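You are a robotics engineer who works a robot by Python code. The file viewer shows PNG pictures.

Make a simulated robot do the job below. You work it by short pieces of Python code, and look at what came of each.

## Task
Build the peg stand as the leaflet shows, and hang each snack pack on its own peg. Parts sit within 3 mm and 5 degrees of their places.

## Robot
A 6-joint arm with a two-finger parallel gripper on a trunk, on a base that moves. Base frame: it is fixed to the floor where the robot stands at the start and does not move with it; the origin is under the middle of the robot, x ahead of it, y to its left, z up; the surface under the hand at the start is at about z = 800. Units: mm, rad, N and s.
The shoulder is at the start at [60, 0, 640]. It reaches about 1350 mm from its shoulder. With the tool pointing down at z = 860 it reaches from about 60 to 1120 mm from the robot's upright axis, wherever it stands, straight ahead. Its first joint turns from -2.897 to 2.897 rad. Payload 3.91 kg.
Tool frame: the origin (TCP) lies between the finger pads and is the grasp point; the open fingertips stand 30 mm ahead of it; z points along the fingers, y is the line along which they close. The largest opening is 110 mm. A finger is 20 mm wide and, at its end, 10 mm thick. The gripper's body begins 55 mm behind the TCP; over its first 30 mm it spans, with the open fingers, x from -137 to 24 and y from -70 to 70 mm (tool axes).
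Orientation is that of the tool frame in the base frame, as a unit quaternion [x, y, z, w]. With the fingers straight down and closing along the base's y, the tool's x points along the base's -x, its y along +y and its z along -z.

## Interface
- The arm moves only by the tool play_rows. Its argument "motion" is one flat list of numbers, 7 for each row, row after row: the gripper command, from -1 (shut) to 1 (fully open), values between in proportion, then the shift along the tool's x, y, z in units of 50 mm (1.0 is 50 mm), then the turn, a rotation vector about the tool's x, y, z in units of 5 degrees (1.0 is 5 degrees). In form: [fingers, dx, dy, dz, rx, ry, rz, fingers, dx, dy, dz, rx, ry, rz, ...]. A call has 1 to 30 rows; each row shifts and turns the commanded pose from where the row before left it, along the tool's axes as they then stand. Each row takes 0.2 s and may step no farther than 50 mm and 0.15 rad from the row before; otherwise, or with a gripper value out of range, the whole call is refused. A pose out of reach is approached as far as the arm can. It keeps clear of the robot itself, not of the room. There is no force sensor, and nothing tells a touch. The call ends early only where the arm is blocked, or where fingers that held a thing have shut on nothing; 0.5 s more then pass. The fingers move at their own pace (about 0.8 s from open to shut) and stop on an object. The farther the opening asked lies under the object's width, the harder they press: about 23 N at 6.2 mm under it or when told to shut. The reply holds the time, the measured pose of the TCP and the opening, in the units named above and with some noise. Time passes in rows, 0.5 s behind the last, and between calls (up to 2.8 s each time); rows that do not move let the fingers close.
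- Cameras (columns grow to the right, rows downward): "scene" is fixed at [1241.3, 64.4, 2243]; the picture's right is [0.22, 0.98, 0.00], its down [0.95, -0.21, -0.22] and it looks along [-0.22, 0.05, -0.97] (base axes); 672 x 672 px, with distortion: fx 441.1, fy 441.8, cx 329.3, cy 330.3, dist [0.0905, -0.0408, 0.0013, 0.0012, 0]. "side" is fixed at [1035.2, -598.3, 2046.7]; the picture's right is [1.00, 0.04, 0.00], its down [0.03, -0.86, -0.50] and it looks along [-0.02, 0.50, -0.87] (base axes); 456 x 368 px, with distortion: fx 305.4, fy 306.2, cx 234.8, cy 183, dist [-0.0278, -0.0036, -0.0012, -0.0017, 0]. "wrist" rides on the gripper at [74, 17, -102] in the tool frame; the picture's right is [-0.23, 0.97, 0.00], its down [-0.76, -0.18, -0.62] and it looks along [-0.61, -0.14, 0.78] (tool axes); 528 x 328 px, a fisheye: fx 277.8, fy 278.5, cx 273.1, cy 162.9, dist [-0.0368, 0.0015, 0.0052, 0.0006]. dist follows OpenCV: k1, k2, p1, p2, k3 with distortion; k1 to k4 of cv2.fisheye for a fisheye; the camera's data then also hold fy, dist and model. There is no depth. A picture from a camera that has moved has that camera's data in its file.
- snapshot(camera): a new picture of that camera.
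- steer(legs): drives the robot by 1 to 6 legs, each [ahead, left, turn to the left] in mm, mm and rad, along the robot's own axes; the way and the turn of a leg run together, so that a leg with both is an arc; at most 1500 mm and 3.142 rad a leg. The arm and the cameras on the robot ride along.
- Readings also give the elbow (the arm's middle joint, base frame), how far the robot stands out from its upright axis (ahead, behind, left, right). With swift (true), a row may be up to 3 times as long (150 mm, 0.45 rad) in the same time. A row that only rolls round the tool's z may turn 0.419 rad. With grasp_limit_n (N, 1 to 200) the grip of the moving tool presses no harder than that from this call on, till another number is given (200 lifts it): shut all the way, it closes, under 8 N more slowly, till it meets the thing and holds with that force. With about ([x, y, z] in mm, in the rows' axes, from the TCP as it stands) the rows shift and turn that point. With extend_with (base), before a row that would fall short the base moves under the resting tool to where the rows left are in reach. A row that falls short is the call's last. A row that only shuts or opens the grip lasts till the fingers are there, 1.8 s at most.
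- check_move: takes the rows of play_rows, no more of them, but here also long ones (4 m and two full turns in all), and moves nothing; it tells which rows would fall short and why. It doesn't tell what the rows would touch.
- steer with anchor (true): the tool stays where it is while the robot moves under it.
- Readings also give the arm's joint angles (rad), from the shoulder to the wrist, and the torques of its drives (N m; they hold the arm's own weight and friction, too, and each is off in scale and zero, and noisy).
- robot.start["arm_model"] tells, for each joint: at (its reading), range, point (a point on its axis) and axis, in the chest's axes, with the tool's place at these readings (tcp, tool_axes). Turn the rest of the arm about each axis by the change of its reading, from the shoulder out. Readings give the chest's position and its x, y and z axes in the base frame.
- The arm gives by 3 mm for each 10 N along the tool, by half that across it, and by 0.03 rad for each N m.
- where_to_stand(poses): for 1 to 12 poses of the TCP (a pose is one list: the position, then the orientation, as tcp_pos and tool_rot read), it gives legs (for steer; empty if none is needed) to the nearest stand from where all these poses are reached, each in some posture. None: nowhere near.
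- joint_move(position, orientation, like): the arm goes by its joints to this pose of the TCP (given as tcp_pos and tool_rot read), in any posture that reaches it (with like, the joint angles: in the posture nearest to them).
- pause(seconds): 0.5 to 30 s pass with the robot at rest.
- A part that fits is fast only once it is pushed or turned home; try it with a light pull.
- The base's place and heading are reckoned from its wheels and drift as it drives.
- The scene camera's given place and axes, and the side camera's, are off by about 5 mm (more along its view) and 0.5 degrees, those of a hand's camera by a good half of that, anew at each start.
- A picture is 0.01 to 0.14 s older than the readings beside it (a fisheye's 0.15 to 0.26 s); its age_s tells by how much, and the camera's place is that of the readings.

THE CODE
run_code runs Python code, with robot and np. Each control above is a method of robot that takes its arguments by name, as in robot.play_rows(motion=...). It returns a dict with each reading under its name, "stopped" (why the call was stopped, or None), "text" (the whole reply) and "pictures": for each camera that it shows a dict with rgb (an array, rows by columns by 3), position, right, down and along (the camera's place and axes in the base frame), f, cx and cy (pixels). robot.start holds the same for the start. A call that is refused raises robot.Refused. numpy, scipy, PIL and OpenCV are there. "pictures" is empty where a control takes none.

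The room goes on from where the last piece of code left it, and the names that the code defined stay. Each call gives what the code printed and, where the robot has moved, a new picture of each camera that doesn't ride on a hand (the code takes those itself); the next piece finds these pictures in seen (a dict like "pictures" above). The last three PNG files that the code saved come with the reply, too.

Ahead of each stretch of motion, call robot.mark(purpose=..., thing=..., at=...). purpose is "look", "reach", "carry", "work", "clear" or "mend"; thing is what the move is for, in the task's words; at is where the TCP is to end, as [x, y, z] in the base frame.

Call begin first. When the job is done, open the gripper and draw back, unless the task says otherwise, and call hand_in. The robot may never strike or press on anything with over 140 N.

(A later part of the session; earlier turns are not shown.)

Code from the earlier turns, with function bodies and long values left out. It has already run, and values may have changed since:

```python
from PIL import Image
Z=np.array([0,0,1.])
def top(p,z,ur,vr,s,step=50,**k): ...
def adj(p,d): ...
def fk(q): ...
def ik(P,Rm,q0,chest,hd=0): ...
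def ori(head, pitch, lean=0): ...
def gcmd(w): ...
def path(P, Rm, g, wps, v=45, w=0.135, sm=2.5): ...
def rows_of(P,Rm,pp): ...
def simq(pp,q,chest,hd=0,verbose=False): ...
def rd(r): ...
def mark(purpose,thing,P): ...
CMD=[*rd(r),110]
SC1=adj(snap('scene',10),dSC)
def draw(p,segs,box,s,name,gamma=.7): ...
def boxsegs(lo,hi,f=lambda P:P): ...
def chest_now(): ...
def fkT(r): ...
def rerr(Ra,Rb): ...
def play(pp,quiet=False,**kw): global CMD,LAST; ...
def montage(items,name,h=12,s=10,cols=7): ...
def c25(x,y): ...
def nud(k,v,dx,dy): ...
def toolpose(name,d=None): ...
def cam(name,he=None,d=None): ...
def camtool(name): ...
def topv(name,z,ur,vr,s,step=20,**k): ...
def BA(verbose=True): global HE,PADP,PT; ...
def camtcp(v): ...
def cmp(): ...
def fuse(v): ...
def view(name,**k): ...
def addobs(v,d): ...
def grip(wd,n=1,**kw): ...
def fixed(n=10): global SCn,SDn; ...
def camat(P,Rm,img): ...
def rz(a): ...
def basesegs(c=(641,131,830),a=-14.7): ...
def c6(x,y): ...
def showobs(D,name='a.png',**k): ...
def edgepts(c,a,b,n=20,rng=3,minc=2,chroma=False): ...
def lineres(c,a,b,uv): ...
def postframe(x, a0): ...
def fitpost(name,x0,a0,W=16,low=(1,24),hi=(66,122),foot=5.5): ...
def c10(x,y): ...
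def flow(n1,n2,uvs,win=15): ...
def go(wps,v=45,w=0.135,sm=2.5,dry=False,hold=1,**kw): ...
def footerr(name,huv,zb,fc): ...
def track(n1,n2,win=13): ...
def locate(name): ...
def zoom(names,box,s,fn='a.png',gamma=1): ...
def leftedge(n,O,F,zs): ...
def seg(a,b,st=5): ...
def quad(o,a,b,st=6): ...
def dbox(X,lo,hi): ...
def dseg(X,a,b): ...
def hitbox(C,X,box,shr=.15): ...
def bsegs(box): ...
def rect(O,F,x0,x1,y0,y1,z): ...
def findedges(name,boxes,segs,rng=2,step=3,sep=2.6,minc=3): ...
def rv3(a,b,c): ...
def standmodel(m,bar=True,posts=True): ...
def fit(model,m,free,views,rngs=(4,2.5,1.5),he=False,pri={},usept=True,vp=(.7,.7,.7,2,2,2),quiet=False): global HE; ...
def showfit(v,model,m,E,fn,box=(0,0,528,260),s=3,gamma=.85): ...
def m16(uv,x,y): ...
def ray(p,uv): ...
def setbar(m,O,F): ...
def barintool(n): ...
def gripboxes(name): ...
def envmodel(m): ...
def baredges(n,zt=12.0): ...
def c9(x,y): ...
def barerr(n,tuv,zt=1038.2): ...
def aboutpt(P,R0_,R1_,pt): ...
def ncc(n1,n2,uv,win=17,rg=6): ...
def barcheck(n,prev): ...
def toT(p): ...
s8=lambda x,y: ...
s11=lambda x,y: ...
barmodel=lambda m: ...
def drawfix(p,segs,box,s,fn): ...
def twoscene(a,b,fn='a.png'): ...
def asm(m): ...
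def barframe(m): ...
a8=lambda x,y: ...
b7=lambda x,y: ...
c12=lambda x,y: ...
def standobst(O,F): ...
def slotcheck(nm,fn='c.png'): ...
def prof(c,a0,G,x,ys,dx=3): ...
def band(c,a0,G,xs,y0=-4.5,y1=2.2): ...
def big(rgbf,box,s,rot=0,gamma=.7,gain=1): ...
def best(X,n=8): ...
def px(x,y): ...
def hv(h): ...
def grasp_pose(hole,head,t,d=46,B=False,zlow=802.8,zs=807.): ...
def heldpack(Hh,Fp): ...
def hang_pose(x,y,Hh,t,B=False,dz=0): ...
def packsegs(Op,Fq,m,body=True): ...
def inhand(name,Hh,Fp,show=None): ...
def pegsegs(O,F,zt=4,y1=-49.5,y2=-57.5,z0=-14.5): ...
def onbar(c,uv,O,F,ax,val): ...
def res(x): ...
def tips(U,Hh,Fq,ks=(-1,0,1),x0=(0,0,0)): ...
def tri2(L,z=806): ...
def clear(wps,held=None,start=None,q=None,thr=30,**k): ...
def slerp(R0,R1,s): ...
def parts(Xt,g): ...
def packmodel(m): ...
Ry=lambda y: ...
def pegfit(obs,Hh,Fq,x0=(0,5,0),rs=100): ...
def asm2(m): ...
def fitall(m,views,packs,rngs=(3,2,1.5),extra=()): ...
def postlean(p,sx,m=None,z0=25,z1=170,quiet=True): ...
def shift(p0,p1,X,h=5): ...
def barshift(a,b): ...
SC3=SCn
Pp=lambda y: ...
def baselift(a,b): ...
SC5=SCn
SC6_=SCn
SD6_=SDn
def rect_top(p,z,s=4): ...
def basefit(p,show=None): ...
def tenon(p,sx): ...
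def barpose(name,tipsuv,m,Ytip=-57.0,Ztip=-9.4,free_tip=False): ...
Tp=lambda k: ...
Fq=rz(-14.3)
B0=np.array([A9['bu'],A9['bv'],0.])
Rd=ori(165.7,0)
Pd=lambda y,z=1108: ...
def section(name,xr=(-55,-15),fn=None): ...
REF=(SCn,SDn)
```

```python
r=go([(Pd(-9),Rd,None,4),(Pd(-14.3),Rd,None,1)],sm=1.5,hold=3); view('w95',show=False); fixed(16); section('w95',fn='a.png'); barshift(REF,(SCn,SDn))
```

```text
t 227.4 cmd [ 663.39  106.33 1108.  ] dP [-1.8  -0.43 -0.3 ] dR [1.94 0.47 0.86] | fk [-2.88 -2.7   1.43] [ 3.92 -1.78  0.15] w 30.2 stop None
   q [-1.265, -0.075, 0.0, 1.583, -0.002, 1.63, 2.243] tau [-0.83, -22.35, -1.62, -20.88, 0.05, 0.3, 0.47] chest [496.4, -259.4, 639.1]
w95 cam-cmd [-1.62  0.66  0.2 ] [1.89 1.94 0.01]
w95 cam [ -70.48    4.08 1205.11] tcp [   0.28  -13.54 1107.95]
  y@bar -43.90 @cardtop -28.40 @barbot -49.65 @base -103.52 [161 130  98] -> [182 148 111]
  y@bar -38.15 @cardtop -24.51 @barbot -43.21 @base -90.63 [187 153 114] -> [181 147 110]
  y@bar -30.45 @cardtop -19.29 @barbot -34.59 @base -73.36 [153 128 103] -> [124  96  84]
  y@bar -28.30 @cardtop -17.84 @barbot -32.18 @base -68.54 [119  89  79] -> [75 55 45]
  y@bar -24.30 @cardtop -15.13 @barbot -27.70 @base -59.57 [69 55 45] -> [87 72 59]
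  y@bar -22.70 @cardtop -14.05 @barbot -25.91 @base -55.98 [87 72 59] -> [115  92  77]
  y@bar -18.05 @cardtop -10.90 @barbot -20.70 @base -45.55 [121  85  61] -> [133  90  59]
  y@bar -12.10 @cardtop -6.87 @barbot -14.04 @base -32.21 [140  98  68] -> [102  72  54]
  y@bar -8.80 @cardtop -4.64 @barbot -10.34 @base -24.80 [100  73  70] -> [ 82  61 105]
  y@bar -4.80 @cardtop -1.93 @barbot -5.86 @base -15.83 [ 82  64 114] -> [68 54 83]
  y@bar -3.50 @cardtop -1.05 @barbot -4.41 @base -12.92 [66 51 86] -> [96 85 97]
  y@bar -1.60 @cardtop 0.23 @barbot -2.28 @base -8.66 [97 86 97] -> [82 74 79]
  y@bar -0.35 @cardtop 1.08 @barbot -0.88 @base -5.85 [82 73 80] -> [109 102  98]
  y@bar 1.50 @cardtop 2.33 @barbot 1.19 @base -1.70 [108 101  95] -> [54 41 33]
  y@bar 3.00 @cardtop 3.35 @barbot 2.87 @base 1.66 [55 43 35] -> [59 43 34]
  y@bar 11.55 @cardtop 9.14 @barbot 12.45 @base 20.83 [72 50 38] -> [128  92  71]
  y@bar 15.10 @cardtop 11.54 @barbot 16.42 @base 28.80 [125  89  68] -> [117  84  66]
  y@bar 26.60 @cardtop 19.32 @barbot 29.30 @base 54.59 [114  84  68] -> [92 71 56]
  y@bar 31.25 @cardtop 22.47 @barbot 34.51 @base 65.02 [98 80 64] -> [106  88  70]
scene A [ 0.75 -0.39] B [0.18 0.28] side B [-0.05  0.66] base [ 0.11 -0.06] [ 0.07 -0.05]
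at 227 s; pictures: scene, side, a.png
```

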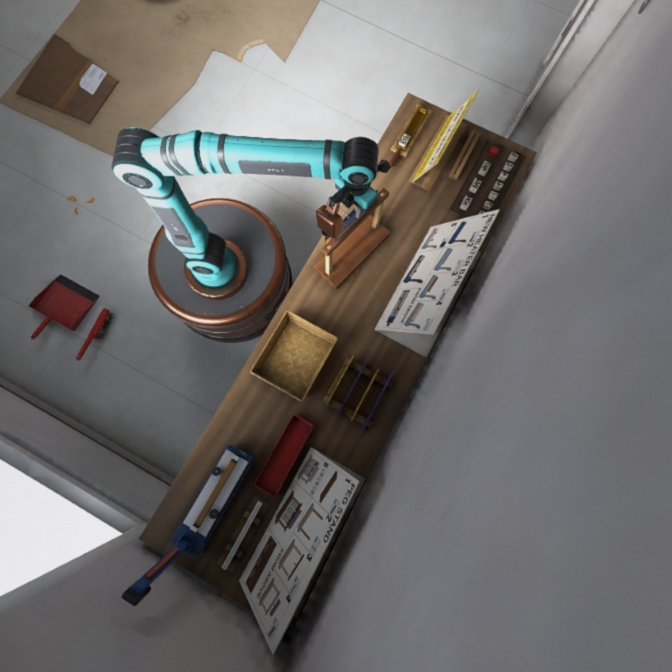

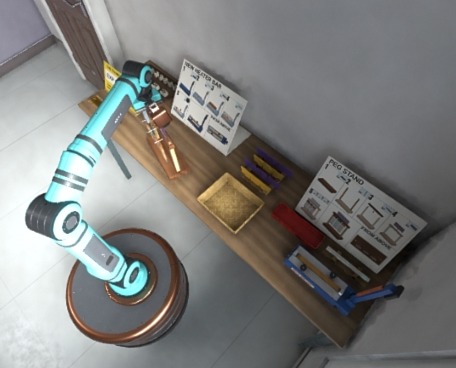

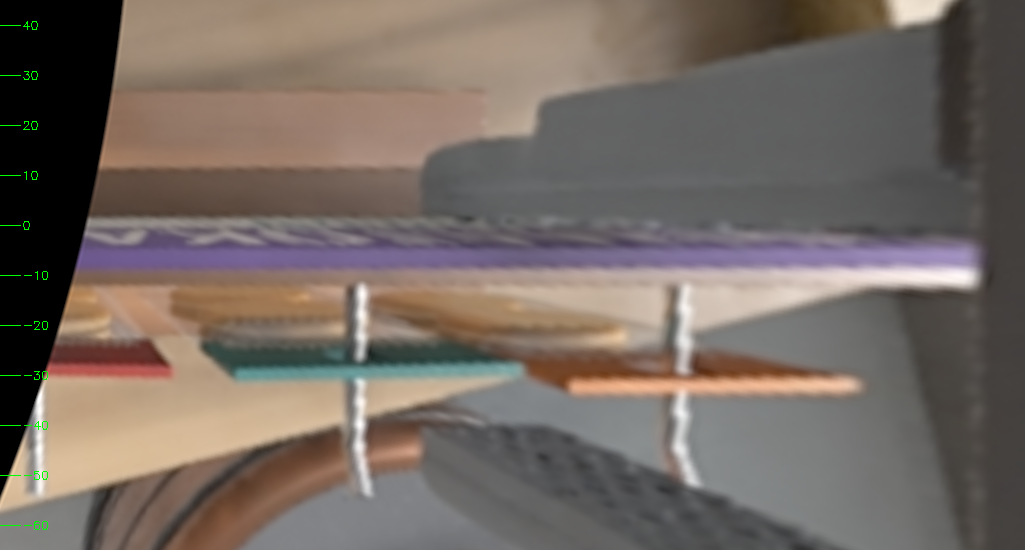

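```python
Pf=Pd(-130,1230); mark('clear','header card',Pf)
w1=[(Pd(-9,1125),Rd,None,8),(Pd(-9,1165),Rd,None,25),(Pd(-40,1200),Rd,None,35),(Pf,Rd,110,35)]
pp=path(*CMD,w1); print([(round(p[0][2]),round(p[2])) for p in pp]); clear(w1)
r=go(w1,hold=3,grasp_limit_n=200); view('w96'); fixed(16); FIN=(SCn,SDn); barshift((SC6_,SD6_),FIN)
```

```text
[(1110, 30), (1114, 30), (1123, 30), (1139, 30), (1162, 30), (1185, 33), (1202, 45), (1214, 67), (1223, 90), (1228, 105), (1230, 110)]
rows 11 err 0.0000 end [-1.41 -0.16  1.44  0.    1.86  2.39] maxstep [0.04 0.03 0.04 0.   0.04 0.04] margin [1.45 1.31 0.98 2.86 0.14 0.61]
   clear: {'fing/card': (0.2, 0)}
t 230.3 cmd [ 634.82   -5.78 1230.  ] dP [-1.92  0.22  0.  ] dR [-0.94  3.89  0.86] | fk [-2.86 -2.89  0.87] [ 1.06  2.42 -1.85] w 110.1 stop None
   q [-1.419, -0.161, 0.0, 1.436, 0.003, 1.864, 2.4] tau [0.73, -15.35, -1.72, -20.1, 0.24, 0.48, 0.38] chest [496.2, -259.7, 639.1]
w96 cam-cmd [-1.52  0.93 -0.4 ] [-0.75  6.36 -0.94]
scene A [ 0.15 -0.23] B [0.04 0.05] side B [0.14 0.26] base [ 0.11 -0.04] [ 0.12 -0.03]
at 230 s; pictures: scene, side, w96.png
```

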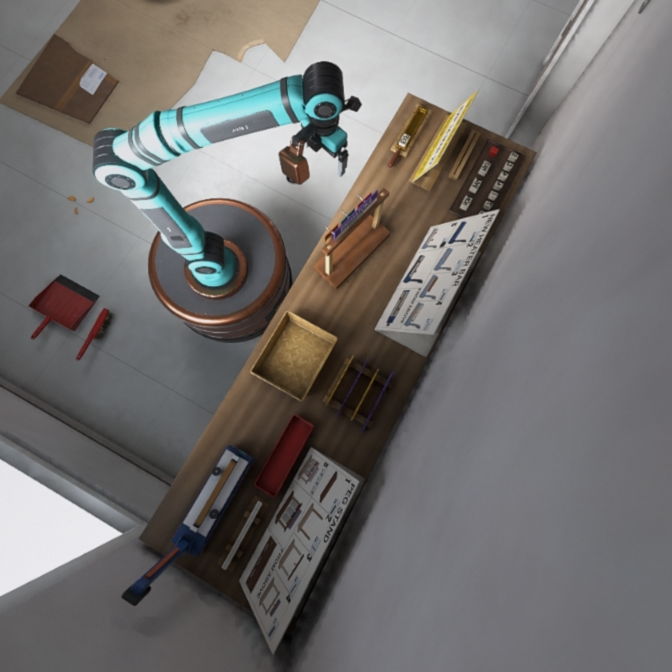

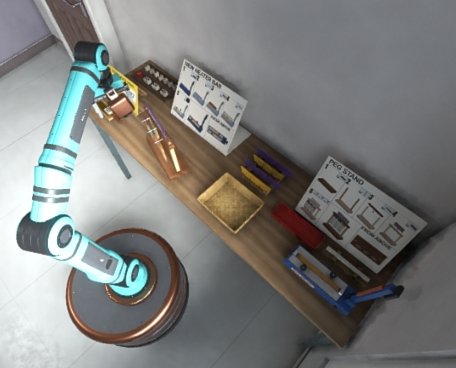

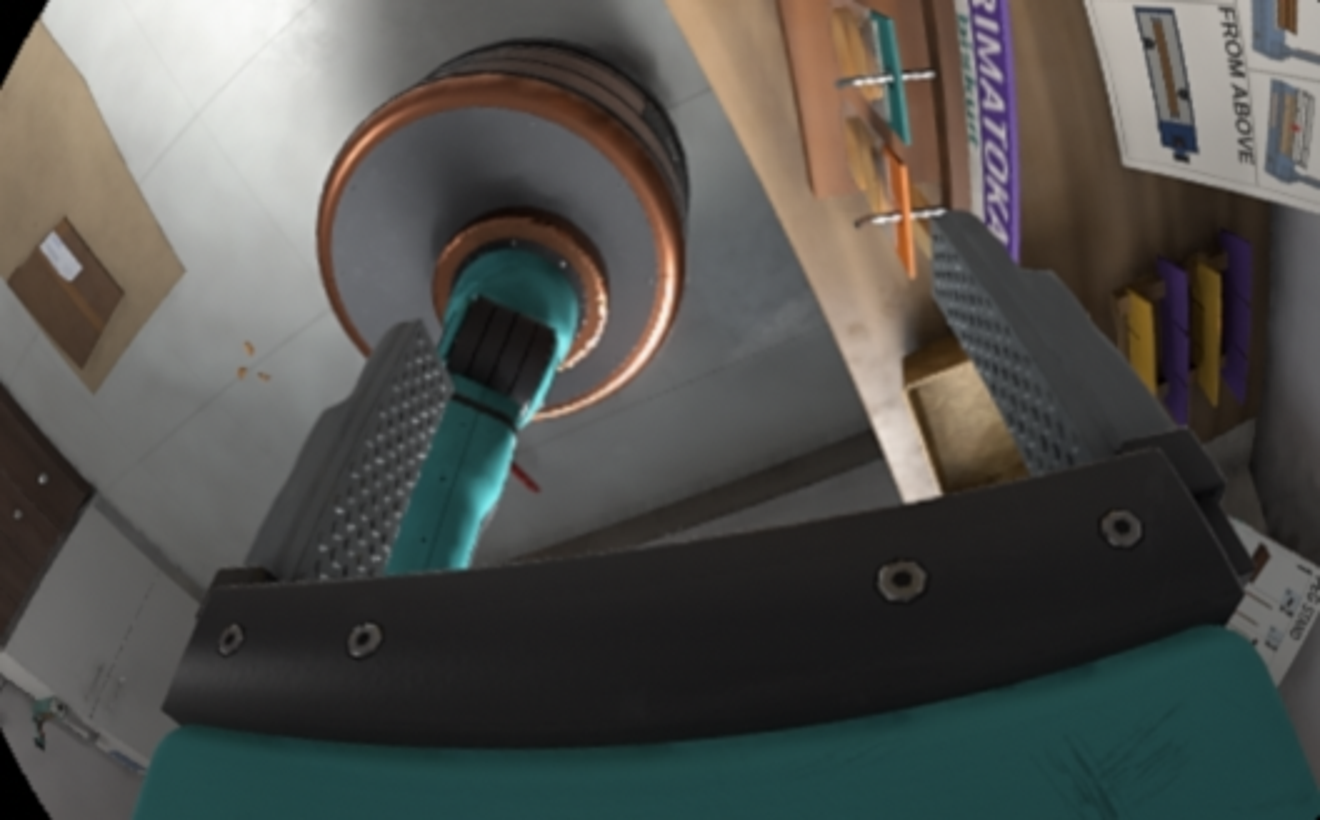

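```python
r=robot.pause(seconds=5); fixed(16); barshift(FIN,(SCn,SDn))
Ob=B0+1092*Z; print('card top',shift(FIN[0],SCn,Ob+Fq@[-89,-3,0],3)[:2],shift(FIN[0],SCn,Ob+Fq@[90,-3,0],3)[:2])
p=toT(SCn); o,G,S=basefit(p); print([np.round((tenon(p,sx)-o)@G-[sx*115,0,0],2) for sx in(-1,1)])
Image.fromarray(np.vstack([rect_top(toT(p),1092.2)[40:340] for p in(SC3,SC6_,SCn)])).save('a.png')
Image.fromarray(np.vstack([np.array(top(p,806,(-20,1800),(-40,540),.75,200)) for p in(SC1,SCn)])).save('b.png')
```

```text
scene A [ 0.07 -0.01] B [0.06 0.01] side B [-0.07 -0.  ] base [ 0.12 -0.05] [ 0.06 -0.07]
card top [ 0.07 -0.01] [ 0.08 -0.01]
base [-0.44  1.22 -0.22 -0.86] [-0.08, 0.13, -0.13, -0.09, 0.12, -0.06]
[array([  0.66,  -1.39, 207.3 ]), array([  0.95,  -1.31, 207.3 ])]
at 235 s; pictures: scene, side, a.png, b.png
```

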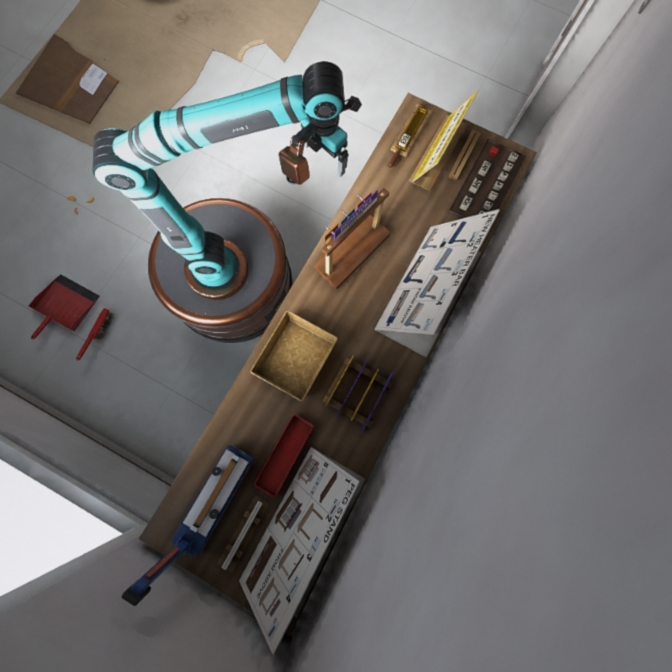

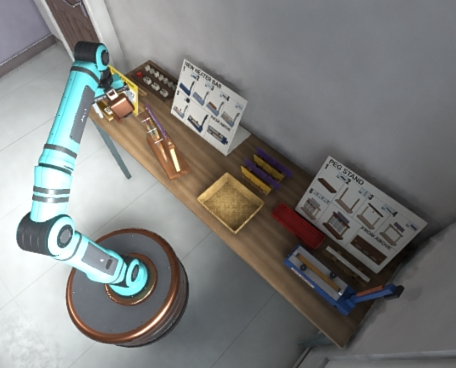

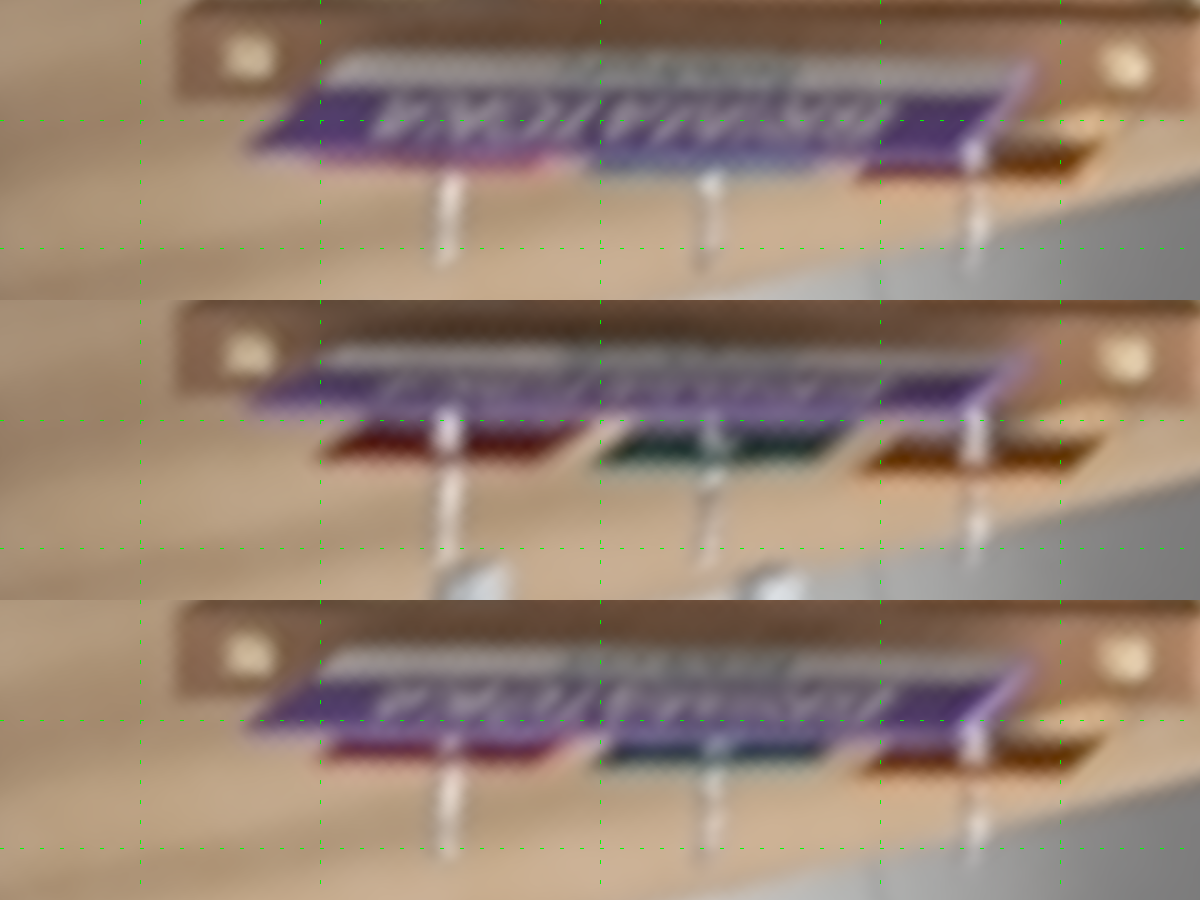

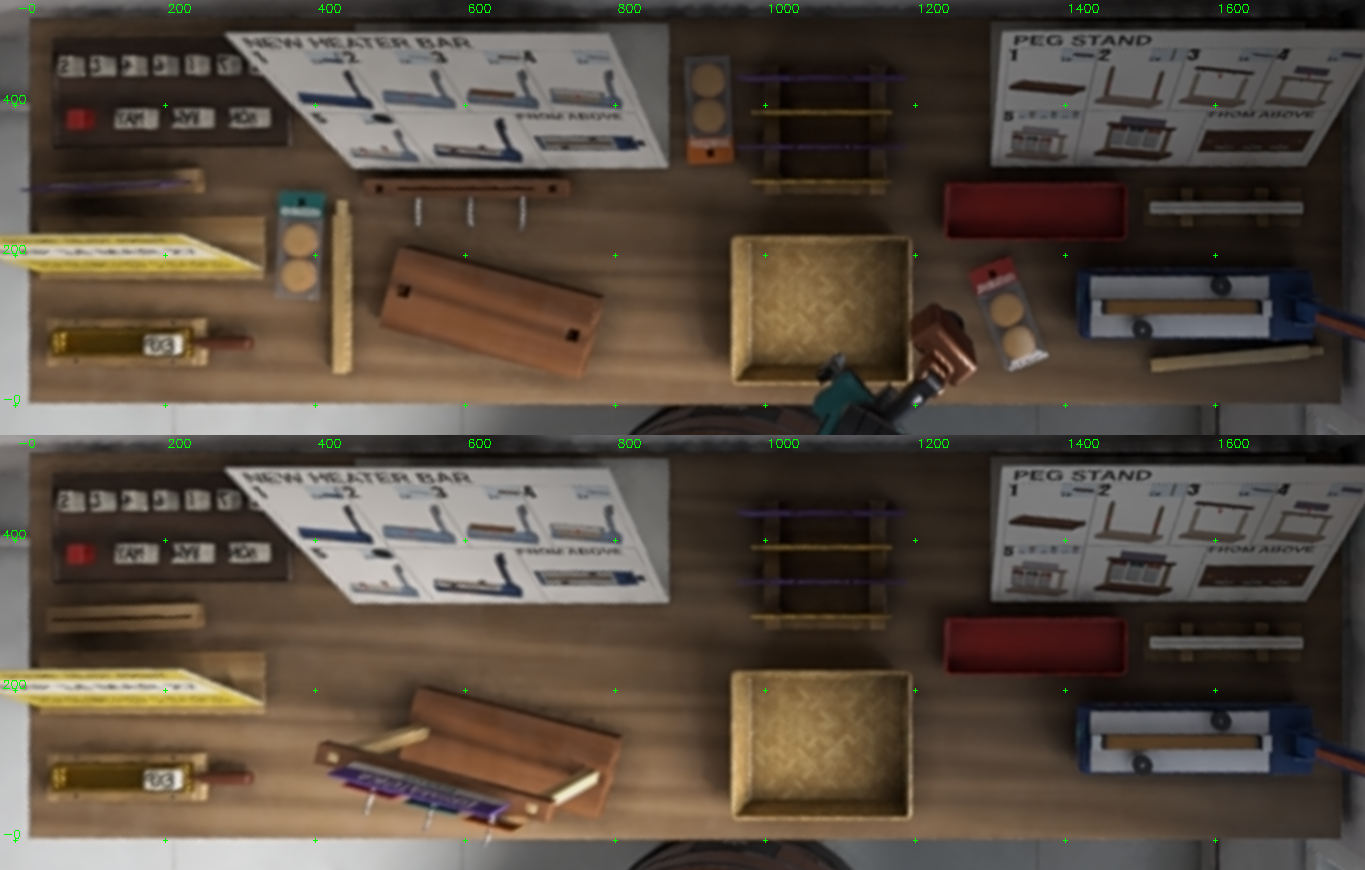

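Request:
hand_in()

```text
Handed in.
```

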